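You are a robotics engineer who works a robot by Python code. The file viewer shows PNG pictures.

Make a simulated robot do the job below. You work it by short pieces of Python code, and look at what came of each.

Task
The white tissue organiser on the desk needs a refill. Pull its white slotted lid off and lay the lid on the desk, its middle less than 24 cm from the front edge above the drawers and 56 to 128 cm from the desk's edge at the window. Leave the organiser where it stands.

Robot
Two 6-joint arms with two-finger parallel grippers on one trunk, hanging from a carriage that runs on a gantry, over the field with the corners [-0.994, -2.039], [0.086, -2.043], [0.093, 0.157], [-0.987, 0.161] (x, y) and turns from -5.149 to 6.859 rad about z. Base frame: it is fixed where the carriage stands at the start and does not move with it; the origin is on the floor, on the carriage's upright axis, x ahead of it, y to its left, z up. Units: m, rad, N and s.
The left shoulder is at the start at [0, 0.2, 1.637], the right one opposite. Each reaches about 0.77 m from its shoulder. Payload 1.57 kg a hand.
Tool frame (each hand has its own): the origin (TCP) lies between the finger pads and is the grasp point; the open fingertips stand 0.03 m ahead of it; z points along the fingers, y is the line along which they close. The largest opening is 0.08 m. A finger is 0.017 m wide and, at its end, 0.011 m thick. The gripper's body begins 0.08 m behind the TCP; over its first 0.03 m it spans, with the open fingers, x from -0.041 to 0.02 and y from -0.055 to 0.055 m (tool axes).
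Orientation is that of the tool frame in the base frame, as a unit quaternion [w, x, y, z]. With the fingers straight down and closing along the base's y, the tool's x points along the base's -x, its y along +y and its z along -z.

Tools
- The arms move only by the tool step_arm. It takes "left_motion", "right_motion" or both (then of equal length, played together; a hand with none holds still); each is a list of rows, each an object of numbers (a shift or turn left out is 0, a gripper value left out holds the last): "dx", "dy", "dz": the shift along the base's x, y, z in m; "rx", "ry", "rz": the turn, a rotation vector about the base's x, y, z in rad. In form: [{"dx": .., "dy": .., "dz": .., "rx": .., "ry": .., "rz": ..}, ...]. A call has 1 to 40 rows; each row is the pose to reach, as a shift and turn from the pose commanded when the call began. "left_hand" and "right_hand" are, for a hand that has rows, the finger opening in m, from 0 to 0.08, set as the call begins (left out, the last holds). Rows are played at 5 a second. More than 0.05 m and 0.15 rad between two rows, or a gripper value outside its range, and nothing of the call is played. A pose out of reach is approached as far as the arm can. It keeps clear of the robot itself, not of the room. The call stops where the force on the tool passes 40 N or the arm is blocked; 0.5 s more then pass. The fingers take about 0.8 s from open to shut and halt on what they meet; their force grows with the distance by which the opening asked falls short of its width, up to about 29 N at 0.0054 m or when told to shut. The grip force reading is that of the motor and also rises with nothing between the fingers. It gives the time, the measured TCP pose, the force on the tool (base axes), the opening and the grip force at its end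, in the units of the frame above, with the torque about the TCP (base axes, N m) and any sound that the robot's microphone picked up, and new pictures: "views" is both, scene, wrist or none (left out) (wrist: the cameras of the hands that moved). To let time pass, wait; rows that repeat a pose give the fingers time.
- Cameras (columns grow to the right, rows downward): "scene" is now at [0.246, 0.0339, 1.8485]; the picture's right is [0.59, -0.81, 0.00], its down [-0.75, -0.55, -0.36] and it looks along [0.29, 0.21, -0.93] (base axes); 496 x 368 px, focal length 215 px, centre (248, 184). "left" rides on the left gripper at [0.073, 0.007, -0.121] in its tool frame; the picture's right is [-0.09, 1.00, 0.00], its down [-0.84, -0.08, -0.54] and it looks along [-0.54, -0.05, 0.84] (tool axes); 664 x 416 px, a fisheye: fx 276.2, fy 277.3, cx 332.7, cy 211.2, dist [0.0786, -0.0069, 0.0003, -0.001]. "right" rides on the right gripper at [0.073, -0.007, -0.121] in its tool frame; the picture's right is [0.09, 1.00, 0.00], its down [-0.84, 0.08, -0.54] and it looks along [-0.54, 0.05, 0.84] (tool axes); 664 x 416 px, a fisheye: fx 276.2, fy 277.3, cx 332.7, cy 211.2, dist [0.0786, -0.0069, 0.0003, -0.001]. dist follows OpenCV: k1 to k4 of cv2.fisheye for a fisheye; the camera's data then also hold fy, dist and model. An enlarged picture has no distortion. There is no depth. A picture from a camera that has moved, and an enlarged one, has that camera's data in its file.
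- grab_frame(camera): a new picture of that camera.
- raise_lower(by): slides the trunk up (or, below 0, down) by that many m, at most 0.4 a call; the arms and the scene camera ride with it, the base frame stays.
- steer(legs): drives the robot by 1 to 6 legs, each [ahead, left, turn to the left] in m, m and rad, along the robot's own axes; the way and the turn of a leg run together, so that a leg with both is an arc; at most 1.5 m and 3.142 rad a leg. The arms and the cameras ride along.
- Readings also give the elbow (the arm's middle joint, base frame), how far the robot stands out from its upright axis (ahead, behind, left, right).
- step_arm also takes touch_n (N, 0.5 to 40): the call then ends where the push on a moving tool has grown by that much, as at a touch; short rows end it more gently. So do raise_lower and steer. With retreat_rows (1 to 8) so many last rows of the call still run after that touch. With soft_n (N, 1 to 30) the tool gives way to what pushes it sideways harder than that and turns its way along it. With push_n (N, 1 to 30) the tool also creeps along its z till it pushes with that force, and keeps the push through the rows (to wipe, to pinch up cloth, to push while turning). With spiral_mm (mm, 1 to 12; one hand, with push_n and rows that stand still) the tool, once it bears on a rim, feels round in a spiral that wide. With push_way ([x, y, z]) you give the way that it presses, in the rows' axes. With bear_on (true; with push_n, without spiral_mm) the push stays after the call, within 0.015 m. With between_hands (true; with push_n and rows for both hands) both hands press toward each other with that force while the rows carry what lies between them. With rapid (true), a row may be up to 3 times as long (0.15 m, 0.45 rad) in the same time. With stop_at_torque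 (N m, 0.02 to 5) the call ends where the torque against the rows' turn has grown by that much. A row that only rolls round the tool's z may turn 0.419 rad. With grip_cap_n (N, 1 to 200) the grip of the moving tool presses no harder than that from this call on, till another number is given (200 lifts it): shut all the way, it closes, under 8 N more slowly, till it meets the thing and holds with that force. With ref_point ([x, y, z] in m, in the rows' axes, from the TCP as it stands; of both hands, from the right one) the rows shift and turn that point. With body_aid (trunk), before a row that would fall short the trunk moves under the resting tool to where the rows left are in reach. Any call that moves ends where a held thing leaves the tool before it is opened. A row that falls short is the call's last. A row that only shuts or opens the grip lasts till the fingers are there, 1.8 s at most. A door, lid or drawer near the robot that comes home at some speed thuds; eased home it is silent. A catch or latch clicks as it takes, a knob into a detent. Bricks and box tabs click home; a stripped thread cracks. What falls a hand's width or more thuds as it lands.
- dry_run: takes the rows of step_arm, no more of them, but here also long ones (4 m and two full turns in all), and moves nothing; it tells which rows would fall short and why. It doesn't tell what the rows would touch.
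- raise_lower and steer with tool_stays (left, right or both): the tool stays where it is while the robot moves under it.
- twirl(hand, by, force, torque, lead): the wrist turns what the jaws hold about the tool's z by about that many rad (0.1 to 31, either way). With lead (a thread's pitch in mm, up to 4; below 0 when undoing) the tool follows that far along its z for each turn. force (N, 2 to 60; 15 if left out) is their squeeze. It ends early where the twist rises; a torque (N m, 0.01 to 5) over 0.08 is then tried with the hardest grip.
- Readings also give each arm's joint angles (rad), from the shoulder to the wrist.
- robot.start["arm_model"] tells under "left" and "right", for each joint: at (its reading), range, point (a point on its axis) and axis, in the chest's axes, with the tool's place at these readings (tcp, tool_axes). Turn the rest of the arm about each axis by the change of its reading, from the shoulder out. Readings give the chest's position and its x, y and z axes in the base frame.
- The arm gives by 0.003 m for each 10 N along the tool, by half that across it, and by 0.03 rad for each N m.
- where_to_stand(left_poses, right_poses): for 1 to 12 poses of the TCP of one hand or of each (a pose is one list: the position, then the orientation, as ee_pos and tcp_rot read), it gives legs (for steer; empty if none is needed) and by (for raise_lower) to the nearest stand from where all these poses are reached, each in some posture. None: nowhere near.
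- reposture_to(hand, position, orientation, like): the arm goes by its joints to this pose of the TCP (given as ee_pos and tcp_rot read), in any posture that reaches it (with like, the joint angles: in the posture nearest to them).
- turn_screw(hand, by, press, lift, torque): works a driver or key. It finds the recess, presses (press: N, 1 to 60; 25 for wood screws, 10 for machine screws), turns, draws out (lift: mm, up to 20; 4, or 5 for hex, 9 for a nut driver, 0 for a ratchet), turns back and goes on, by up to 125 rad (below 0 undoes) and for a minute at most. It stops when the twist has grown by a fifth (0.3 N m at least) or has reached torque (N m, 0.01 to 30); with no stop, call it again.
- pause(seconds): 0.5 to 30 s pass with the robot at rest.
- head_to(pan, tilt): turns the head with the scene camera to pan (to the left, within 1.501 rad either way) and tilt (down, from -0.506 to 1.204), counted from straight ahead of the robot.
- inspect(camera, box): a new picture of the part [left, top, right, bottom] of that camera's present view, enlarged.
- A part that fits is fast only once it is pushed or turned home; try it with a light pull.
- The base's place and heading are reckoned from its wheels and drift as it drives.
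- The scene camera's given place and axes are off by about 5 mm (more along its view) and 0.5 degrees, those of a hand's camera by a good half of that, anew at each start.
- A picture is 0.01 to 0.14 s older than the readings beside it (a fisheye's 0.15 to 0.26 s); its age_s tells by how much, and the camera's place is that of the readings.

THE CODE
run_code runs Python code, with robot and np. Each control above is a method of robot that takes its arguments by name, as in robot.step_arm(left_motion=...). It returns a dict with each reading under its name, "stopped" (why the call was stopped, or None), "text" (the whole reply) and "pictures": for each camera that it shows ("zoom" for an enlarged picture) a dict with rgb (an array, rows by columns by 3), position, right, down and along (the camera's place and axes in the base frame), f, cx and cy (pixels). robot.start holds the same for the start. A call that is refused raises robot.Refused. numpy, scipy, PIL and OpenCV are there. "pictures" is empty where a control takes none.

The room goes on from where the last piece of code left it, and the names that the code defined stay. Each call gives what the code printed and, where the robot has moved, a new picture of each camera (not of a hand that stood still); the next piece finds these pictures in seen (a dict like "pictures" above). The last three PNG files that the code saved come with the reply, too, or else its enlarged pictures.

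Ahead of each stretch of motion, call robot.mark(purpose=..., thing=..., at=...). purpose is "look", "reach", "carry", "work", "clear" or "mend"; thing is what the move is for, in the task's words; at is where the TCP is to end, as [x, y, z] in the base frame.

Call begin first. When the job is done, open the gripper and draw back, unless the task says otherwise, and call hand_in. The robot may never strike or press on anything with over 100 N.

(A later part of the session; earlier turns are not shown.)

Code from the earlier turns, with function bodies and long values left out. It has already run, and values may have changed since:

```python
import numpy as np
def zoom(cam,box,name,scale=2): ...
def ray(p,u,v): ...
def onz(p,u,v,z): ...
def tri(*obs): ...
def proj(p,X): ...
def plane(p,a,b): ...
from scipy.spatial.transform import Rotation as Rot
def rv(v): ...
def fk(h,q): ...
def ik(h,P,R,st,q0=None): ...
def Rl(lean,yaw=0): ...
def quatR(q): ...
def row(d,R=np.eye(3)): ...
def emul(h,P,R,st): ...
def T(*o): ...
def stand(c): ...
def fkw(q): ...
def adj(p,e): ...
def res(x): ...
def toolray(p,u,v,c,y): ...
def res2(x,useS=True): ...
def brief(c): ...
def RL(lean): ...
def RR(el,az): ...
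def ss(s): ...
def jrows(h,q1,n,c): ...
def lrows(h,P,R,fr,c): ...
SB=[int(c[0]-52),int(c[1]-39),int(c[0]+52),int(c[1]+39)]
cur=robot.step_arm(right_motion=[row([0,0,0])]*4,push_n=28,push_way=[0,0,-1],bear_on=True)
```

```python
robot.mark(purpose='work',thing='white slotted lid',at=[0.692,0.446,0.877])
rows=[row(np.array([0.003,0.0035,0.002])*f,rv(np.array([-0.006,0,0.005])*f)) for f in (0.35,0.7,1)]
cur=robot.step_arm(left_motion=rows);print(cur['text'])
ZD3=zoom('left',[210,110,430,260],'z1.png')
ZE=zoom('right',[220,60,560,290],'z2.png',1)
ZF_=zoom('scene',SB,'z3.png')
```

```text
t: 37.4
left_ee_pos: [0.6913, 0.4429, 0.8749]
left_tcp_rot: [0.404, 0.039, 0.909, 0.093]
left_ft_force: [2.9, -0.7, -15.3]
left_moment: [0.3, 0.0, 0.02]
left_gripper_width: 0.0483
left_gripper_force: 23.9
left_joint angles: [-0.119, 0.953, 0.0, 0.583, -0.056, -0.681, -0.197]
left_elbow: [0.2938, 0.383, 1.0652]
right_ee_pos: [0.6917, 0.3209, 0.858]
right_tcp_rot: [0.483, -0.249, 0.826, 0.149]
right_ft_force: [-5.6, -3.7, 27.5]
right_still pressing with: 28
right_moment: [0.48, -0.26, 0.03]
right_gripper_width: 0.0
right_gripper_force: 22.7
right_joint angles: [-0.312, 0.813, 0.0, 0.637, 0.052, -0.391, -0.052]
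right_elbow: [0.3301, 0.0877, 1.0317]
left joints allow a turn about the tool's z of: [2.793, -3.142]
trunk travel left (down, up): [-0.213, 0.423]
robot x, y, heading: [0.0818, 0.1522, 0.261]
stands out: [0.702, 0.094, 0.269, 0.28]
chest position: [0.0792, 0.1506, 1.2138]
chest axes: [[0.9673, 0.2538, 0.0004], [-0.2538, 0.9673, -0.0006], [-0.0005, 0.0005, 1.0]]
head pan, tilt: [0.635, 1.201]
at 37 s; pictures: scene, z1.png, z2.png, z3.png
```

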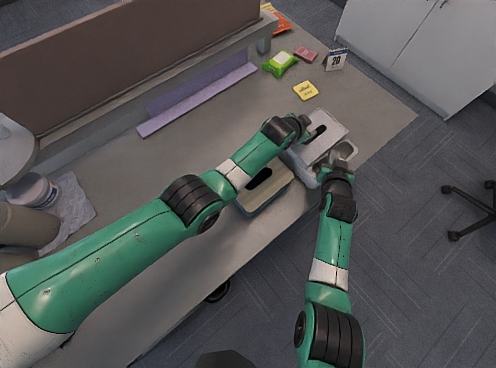

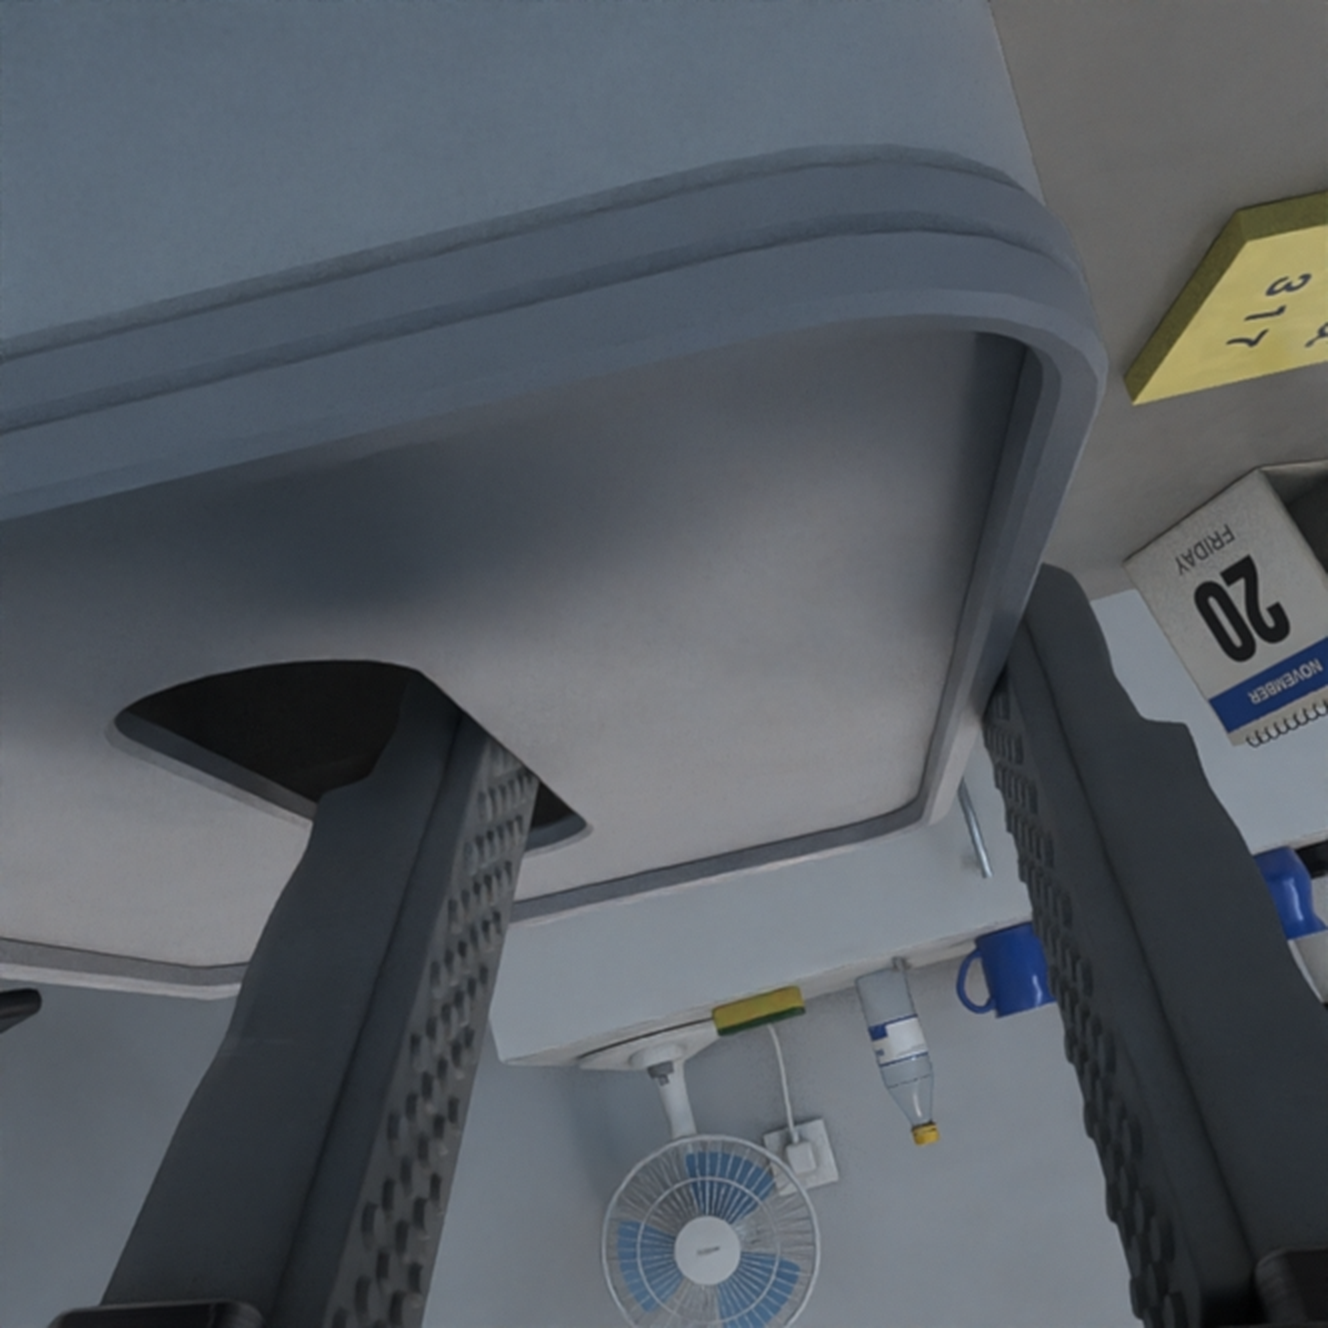

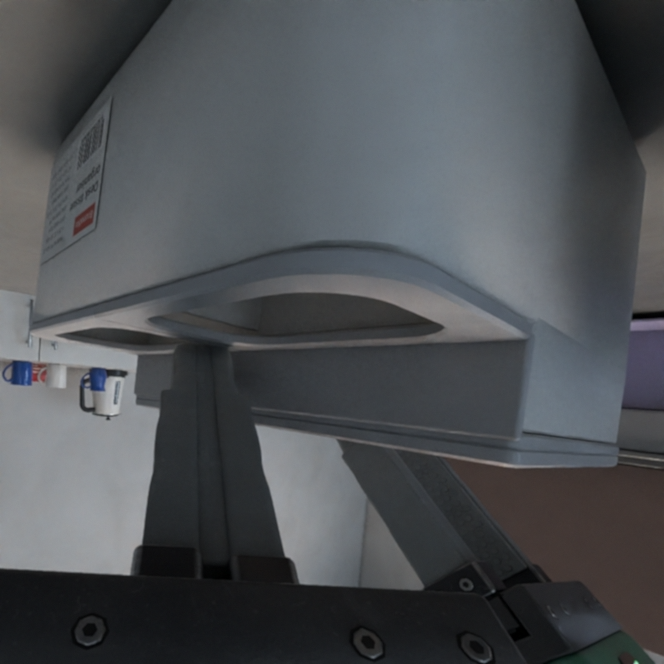

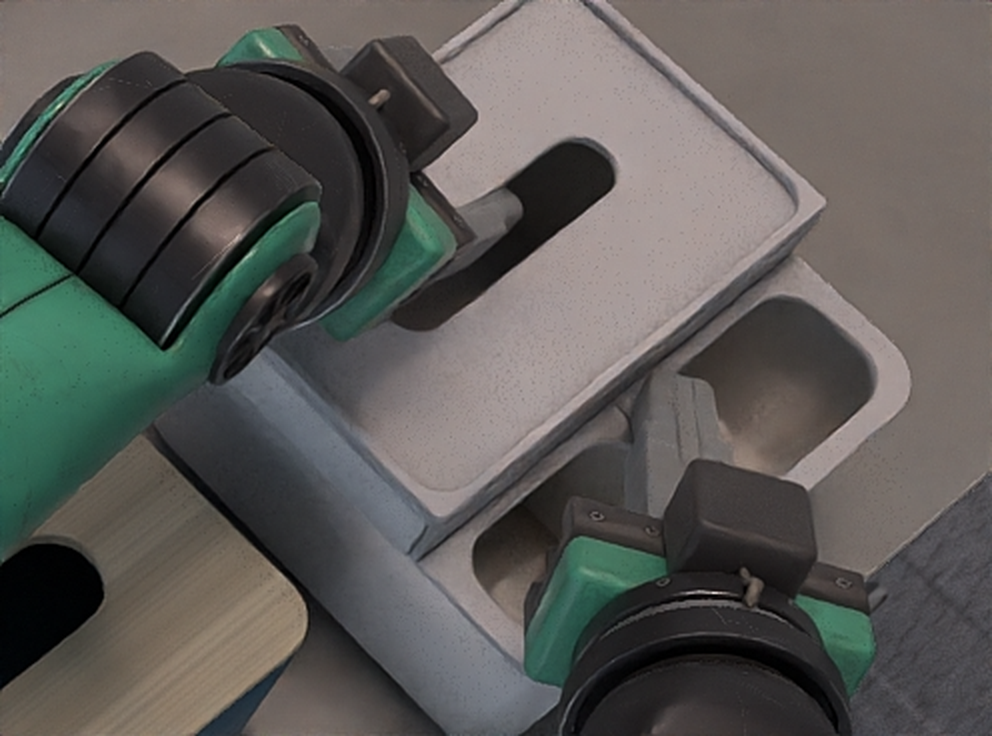

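```python
robot.mark(purpose='work',thing='white slotted lid',at=cur['left_ee_pos'])
ref=(0.02*quatR(cur['left_tcp_rot'])[:,2]).tolist()
rows=[row(np.array([0.001,0.0005,0])*f,rv(np.array([0.06,0,0])*f)) for f in (0.2,0.4,0.6,0.8,1)]
cur=robot.step_arm(left_motion=rows,ref_point=ref);print(cur['text'])
ZD3=zoom('left',[210,110,430,260],'z1.png')
ZE=zoom('right',[220,60,560,290],'z2.png',1)
ZF_=zoom('scene',SB,'z3.png')
```

```text
t: 38.8
left_ee_pos: [0.6939, 0.4421, 0.8789]
left_tcp_rot: [0.404, 0.051, 0.907, 0.11]
left_ft_force: [-2.7, -3.6, -13.4]
left_moment: [-0.34, 0.2, -0.38]
left_gripper_width: 0.0483
left_gripper_force: 24.7
left_joint angles: [-0.131, 0.965, 0.0, 0.567, -0.105, -0.674, -0.188]
left_elbow: [0.2956, 0.3779, 1.0671]
right_ee_pos: [0.6924, 0.3213, 0.8591]
right_tcp_rot: [0.485, -0.247, 0.825, 0.149]
right_ft_force: [-2.9, -2.8, 28.9]
right_still pressing with: 28
right_moment: [0.55, -0.36, -0.11]
right_gripper_width: 0.0
right_gripper_force: 23.4
right_joint angles: [-0.312, 0.815, 0.0, 0.634, 0.04, -0.382, -0.037]
right_elbow: [0.3328, 0.0896, 1.0312]
left joints allow a turn about the tool's z of: [2.793, -3.142]
trunk travel left (down, up): [-0.213, 0.423]
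robot x, y, heading: [0.0818, 0.1523, 0.261]
stands out: [0.704, 0.094, 0.27, 0.28]
chest position: [0.079, 0.1504, 1.2138]
chest axes: [[0.9672, 0.254, 0.0001], [-0.254, 0.9672, -0.0008], [-0.0003, 0.0008, 1.0]]
head pan, tilt: [0.635, 1.201]
at 39 s; pictures: scene, left, z1.png, z2.png, z3.png
```

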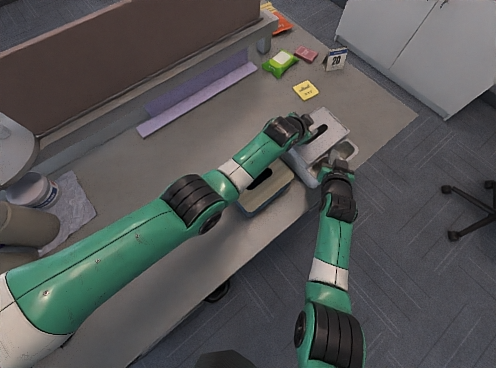

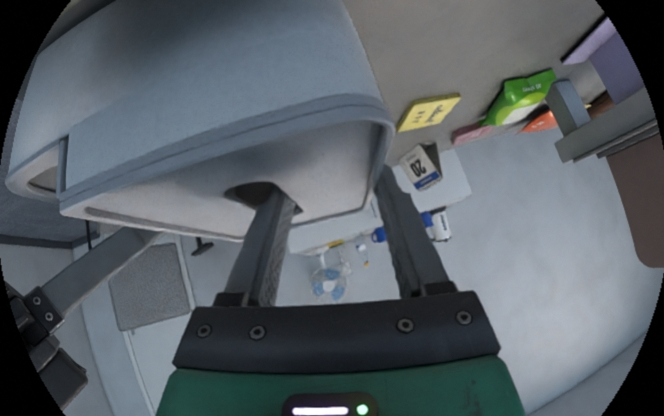

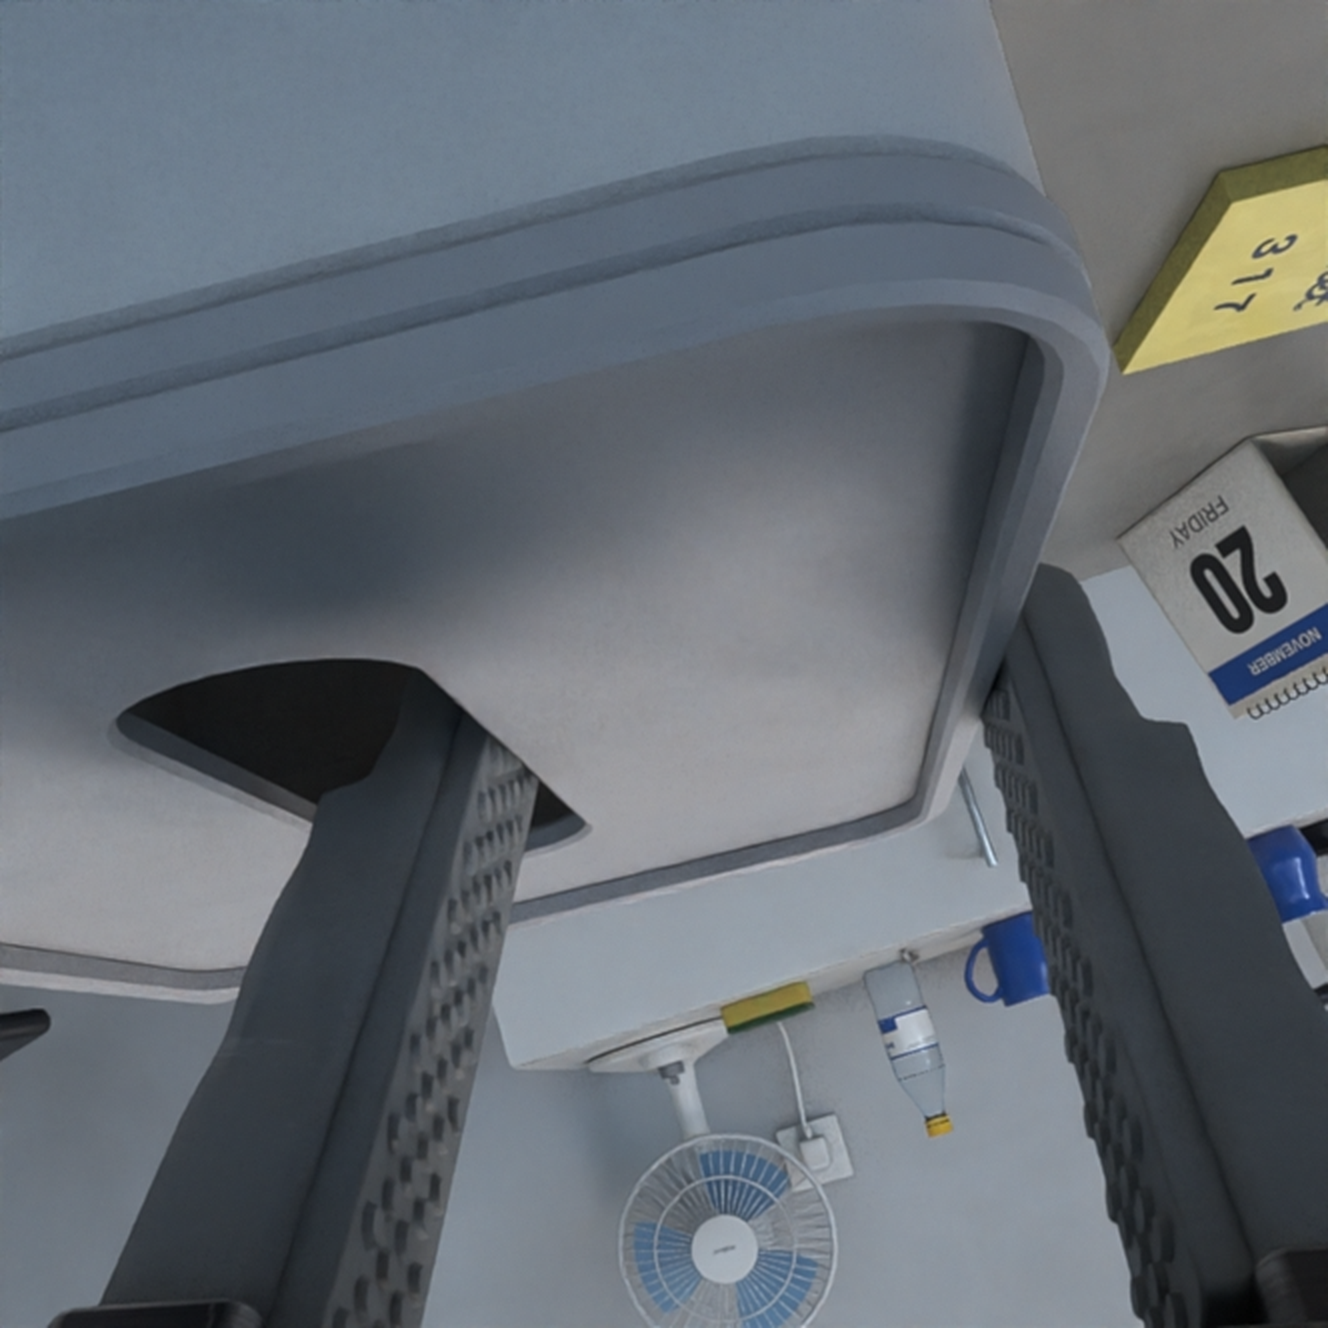

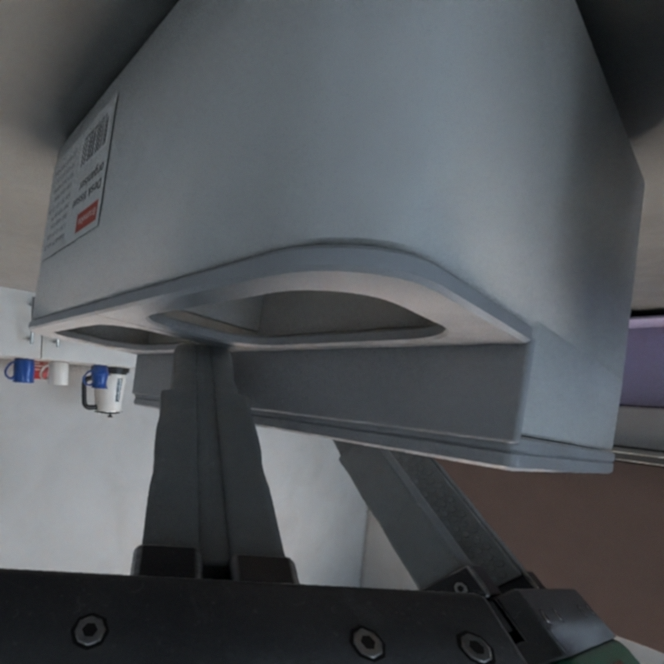

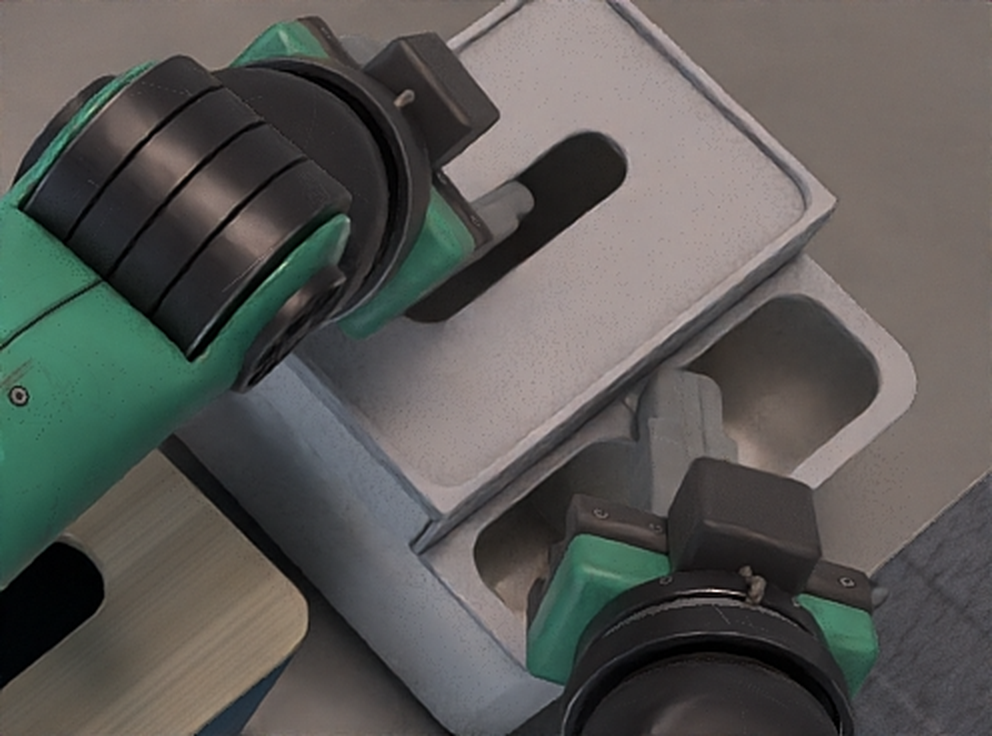

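```python
robot.mark(purpose='mend',thing='white tissue organiser',at=[0.693,0.446,0.866])
ref=(0.02*quatR(cur['left_tcp_rot'])[:,2]).tolist()
rows=[row(np.array([0,0,-0.014])*f,rv(np.array([-0.05,0,0])*f)) for f in (0.3,0.6,0.85,1)]
cur=robot.step_arm(left_motion=rows,ref_point=ref);brief(cur);print(cur['right_ee_pos'],cur['right_ft_force'])
ZD3=zoom('left',[210,110,430,260],'z1.png')
ZE=zoom('right',[380,150,664,380],'z2.png',1)
ZF_=zoom('scene',SB,'z3.png')
st=stand(cur)
for tilt in (0.4,0.45,0.5):
  for lean in (0.8,0.85):
    for xc in (0.692,0.70):
        R_=rv([tilt,0,0])@Rl(lean);P_=np.array([xc,0.474,0.856])-R_@[0,0.0245,0.024]
        q,e=ik('left',P_,R_,st,cur['left_joint angles']);print(tilt,lean,xc,P_,q.round(2),round(e,4),robot.dry_run(left_motion=lrows('left',P_,R_,[0.5,1],cur))['text'][:120])
```

```text
{'stopped': None, 't': 40.5, 'left_ee_pos': [0.6954, 0.4478, 0.8722], 'left_tcp_rot': [0.409, 0.044, 0.907, 0.088], 'left_ft_force': [-3.1, 3.1, -3.8], 'left_mean force': None, 'left_moment': [-0.53, 0.17, -0.43], 'left_gripper_width': 0.0483, 'left_gripper_force': 24.1, 'robot x, y, heading': [0.0818, 0.1523, 0.261], 'chest position': [0.0795, 0.1531, 1.2135]} []
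[0.6929, 0.3245, 0.8563] [-2.3, 1.4, 28.7]
0.4 0.8 0.692 [0.6748 0.4449 0.8619] [-0.18  0.87  0.    0.69 -0.33 -0.73 -0.1 ] 0.0 every row is in reach
0.4 0.8 0.7 [0.6828 0.4449 0.8619] [-0.18  0.94  0.    0.54 -0.36 -0.66 -0.06] 0.0 every row is in reach
0.4 0.85 0.692 [0.674  0.4453 0.861 ] [-0.17  0.82  0.    0.76 -0.3  -0.69 -0.13] 0.0 every row is in reach
0.4 0.85 0.7 [0.682  0.4453 0.861 ] [-0.18  0.88  0.    0.63 -0.33 -0.63 -0.09] 0.0 every row is in reach
0.45 0.8 0.692 [0.6748 0.4447 0.8604] [-0.2   0.87  0.    0.67 -0.4  -0.71 -0.06] 0.0 every row is in reach
0.45 0.8 0.7 [0.6828 0.4447 0.8604] [-0.2   0.95  0.    0.5  -0.45 -0.63 -0.  ] 0.0 every row is in reach
0.45 0.85 0.692 [0.674  0.445  0.8596] [-0.19  0.82  0.    0.74 -0.38 -0.68 -0.09] 0.0 every row is in reach
0.45 0.85 0.7 [0.682  0.445  0.8596] [-0.19  0.88  0.    0.61 -0.42 -0.61 -0.05] 0.0 every row is in reach
0.5 0.8 0.692 [0.6748 0.4445 0.8589] [-0.21  0.87  0.    0.64 -0.49 -0.69 -0.02] 0.0 every row is in reach
0.5 0.8 0.7 [0.6828 0.4445 0.8589] [-0.21  0.96  0.    0.45 -0.55 -0.61  0.06] 0.0 every row is in reach
0.5 0.85 0.692 [0.674  0.4449 0.8582] [-0.2   0.82  0.    0.71 -0.46 -0.66 -0.05] 0.0 every row is in reach
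0.5 0.85 0.7 [0.682  0.4449 0.8582] [-0.2   0.89  0.    0.57 -0.51 -0.59  0.01] 0.0 every row is in reach
at 40 s; pictures: scene, right, left, z1.png, z2.png, z3.png
```

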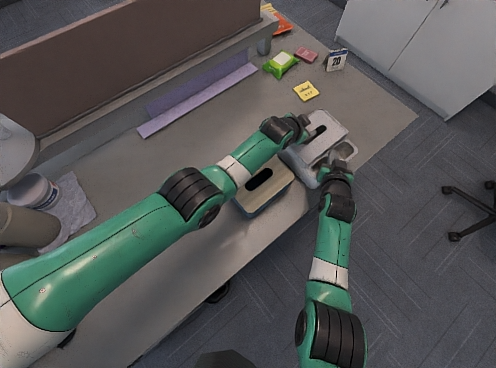

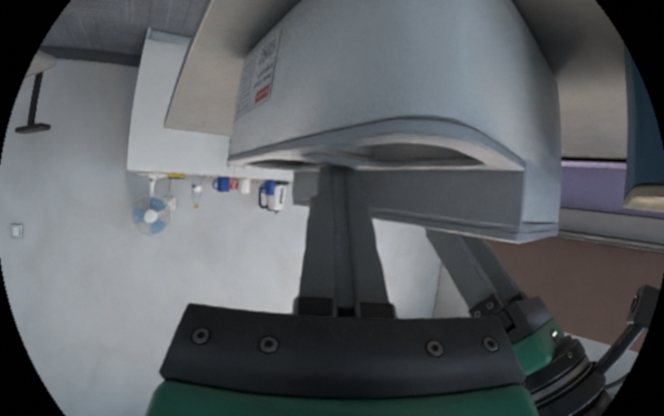

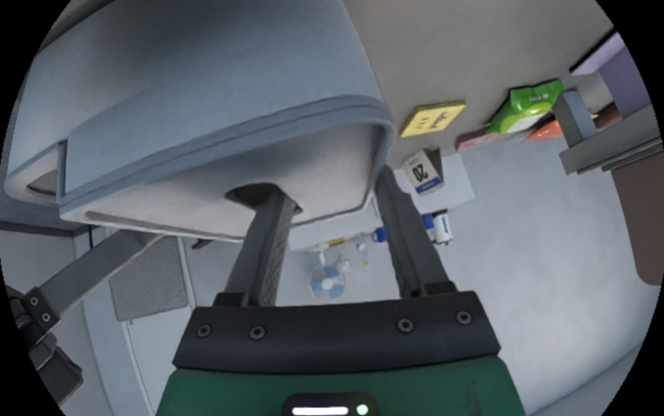

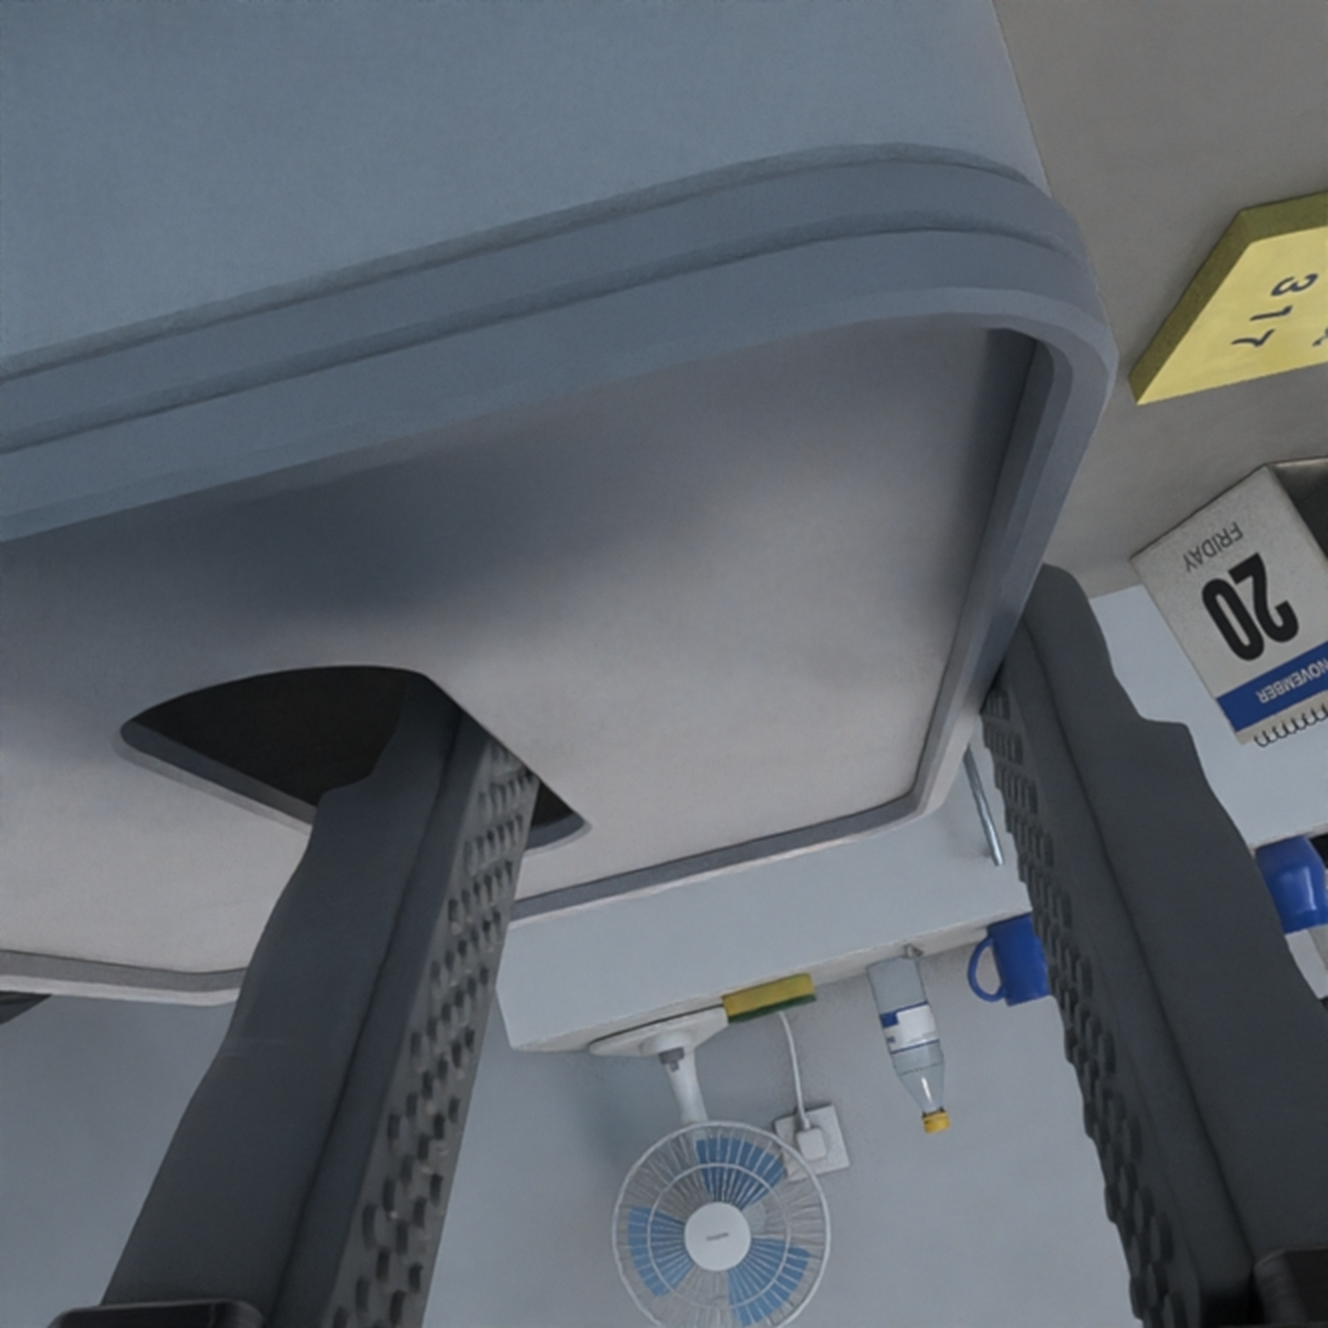

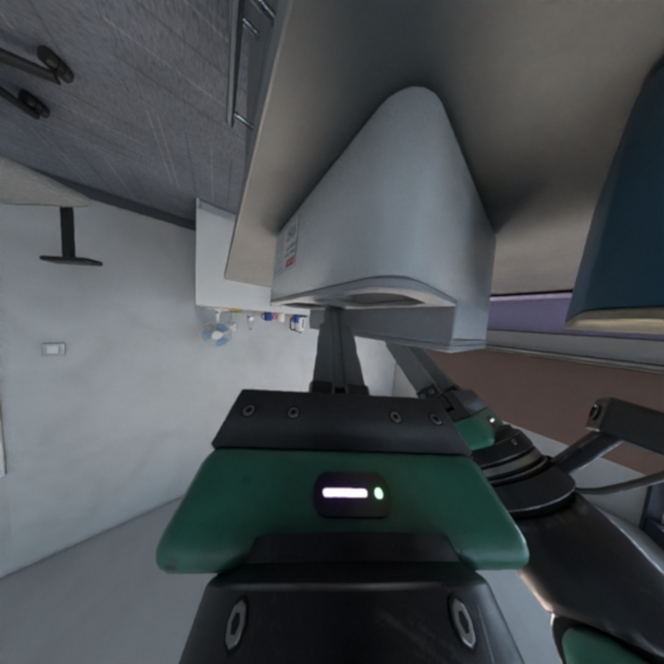

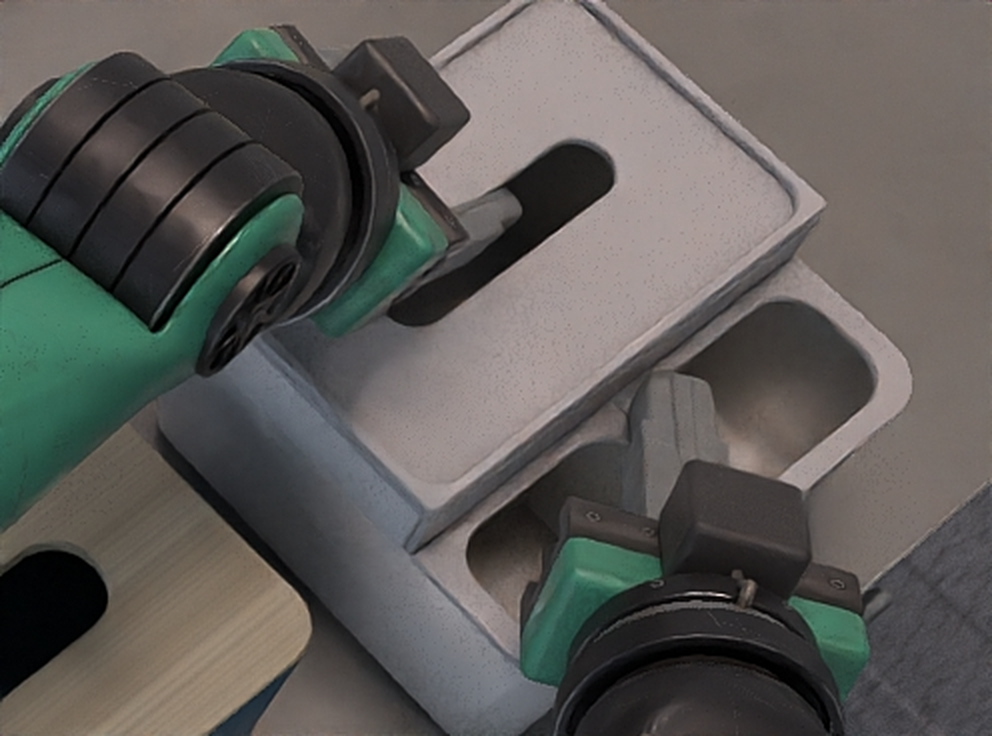

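```python
robot.mark(purpose='mend',thing='white tissue organiser',at=[0.694,0.449,0.867])
rows=[row(np.array([-0.001,0.001,-0.004])*f,rv(np.array([-0.02,0,0])*f)) for f in (0.6,1)]
cur=robot.step_arm(left_motion=rows);brief(cur);print(cur['right_ee_pos'],cur['right_ft_force'])
R_=quatR(cur['left_tcp_rot']);print('tool y',R_[:,1],'z',R_[:,2])
ZD3=zoom('left',[210,110,430,260],'z1.png')
ZF_=zoom('scene',SB,'z3.png')
```

```text
{'stopped': None, 't': 41.8, 'left_ee_pos': [0.6963, 0.4494, 0.8685], 'left_tcp_rot': [0.411, 0.038, 0.907, 0.082], 'left_ft_force': [0.6, 2.7, -2.9], 'left_mean force': None, 'left_moment': [-0.24, 0.21, -0.25], 'left_gripper_width': 0.0485, 'left_gripper_force': 24.6, 'robot x, y, heading': [0.0818, 0.1523, 0.261], 'chest position': [0.0799, 0.1531, 1.2135]} []
[0.6945, 0.3246, 0.8558] [-3.7, 1.7, 30.5]
tool y [0.0015 0.9837 0.18  ] z [ 0.752   0.1175 -0.6486]
at 42 s; pictures: scene, left, z1.png, z3.png
```

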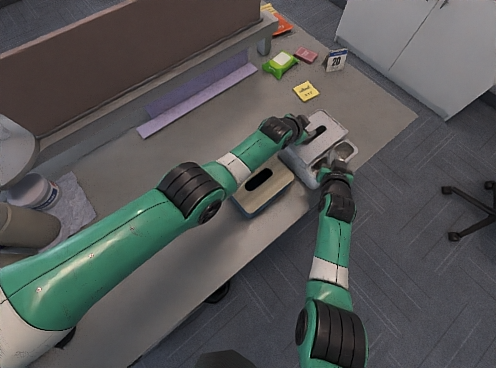

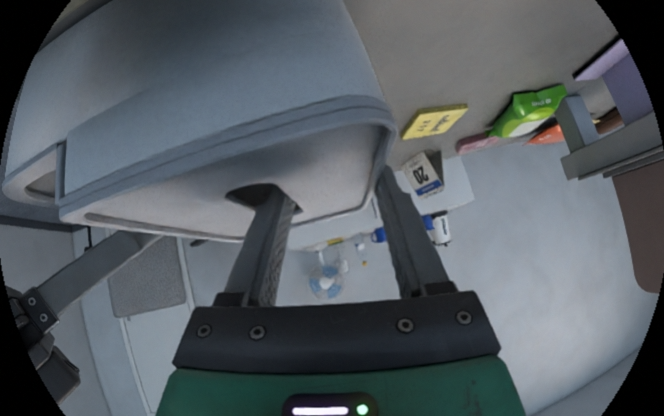

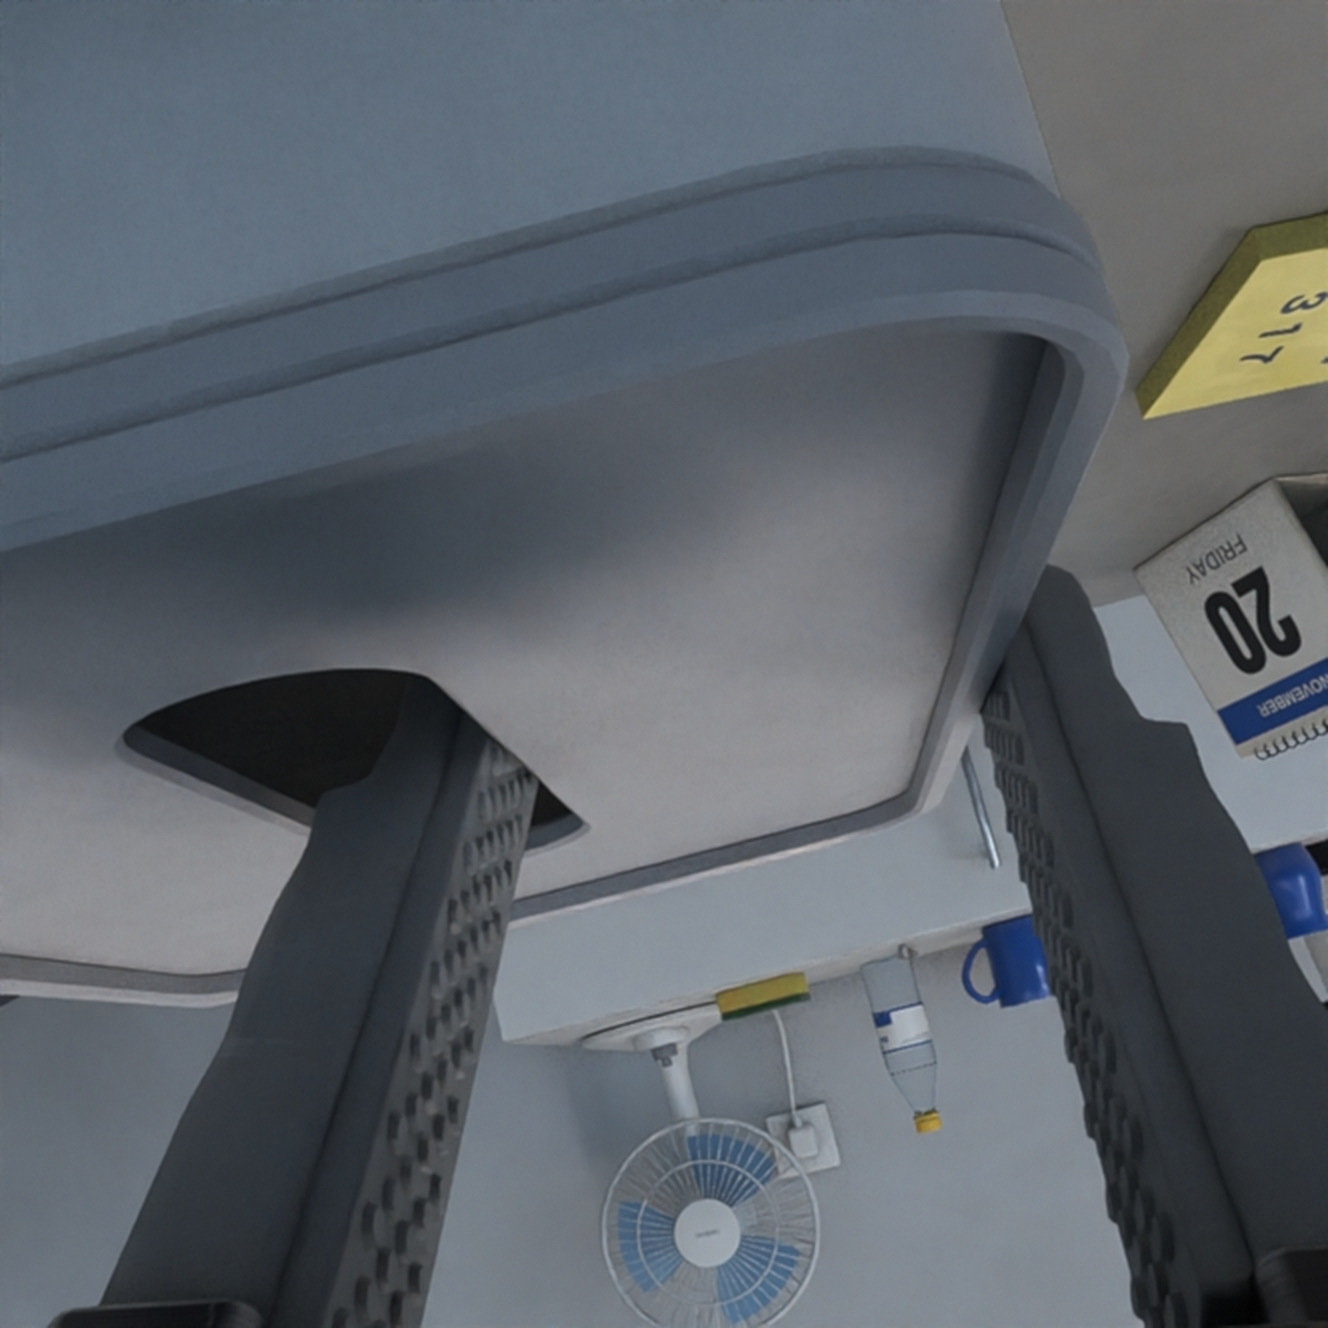

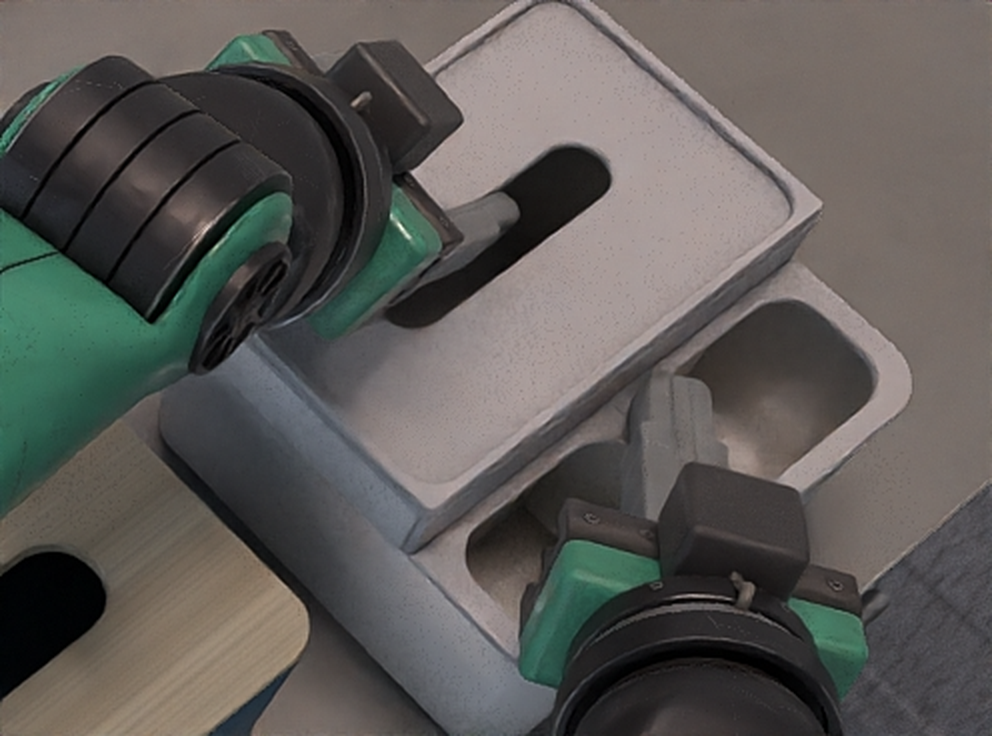

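```python
R2=rv([0,0,-0.012])@rv([0.43,0,0])@Rl(0.84)
P2=np.array([0.705,0.4765,0.856])-R2@[0,0.0238,0.0225]
Pc=np.array(cur['left_ee_pos'])+[0,-0.0005,0];Rc0=rv([0.007,-0.006,0.0075])@quatR(cur['left_tcp_rot'])
w=Rot.from_matrix(R2@Rc0.T).as_rotvec();print(P2,P2-Pc,w)
rows=[row((P2-Pc)*f,rv(w*f)) for f in (0,0,0.15,0.4,0.65,0.88,1)]
t=robot.dry_run(left_motion=rows)['text'];print(t)
if 'short' not in t:
    robot.mark(purpose='mend',thing='white slotted lid',at=P2.tolist())
    cur=robot.step_arm(left_motion=rows,left_hand=0.055);brief(cur);print(cur['right_ee_pos'],cur['right_ft_force'],cur['left_joint angles'])
    ZD3=zoom('left',[210,110,430,260],'z2.png',1)
    if not cur['stopped'] and np.linalg.norm(cur['left_ft_force'])<5:
        cur=robot.step_arm(left_motion=[row([0,0,0])],left_hand=0.0,grip_cap_n=200);brief(cur)
    ZD4=zoom('left',[210,110,430,260],'z1.png')
    ZF_=zoom('scene',SB,'z3.png')
```

```text
[0.6879 0.4488 0.8597] [-0.0084 -0.0001 -0.0088] [ 0.242   0.0156 -0.0138]
every row is in reach
{'stopped': None, 't': 43.9, 'left_ee_pos': [0.6879, 0.4483, 0.8591], 'left_tcp_rot': [0.396, 0.09, 0.893, 0.192], 'left_ft_force': [0.8, 2.7, 4.1], 'left_mean force': None, 'left_moment': [-0.19, 0.16, 0.02], 'left_gripper_width': 0.055, 'left_gripper_force': 0.0, 'robot x, y, heading': [0.0818, 0.1523, 0.261], 'chest position': [0.0815, 0.1524, 1.2124]} []
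[0.6947, 0.3245, 0.8558] [-6.0, 1.4, 29.4] [-0.171, 0.93, 0.0, 0.511, -0.38, -0.583, -0.063]
{'stopped': None, 't': 45.2, 'left_ee_pos': [0.6873, 0.4498, 0.8596], 'left_tcp_rot': [0.396, 0.09, 0.893, 0.194], 'left_ft_force': [-1.6, 5.0, 5.2], 'left_mean force': [-1.11, 4.7, 5.44], 'left_moment': [0.05, 0.02, -0.03], 'left_gripper_width': 0.0468, 'left_gripper_force': 29.0, 'robot x, y, heading': [0.0818, 0.1523, 0.261], 'chest position': [0.0814, 0.1527, 1.2123]} []
at 45 s; pictures: scene, left, z2.png, z1.png, z3.png
```

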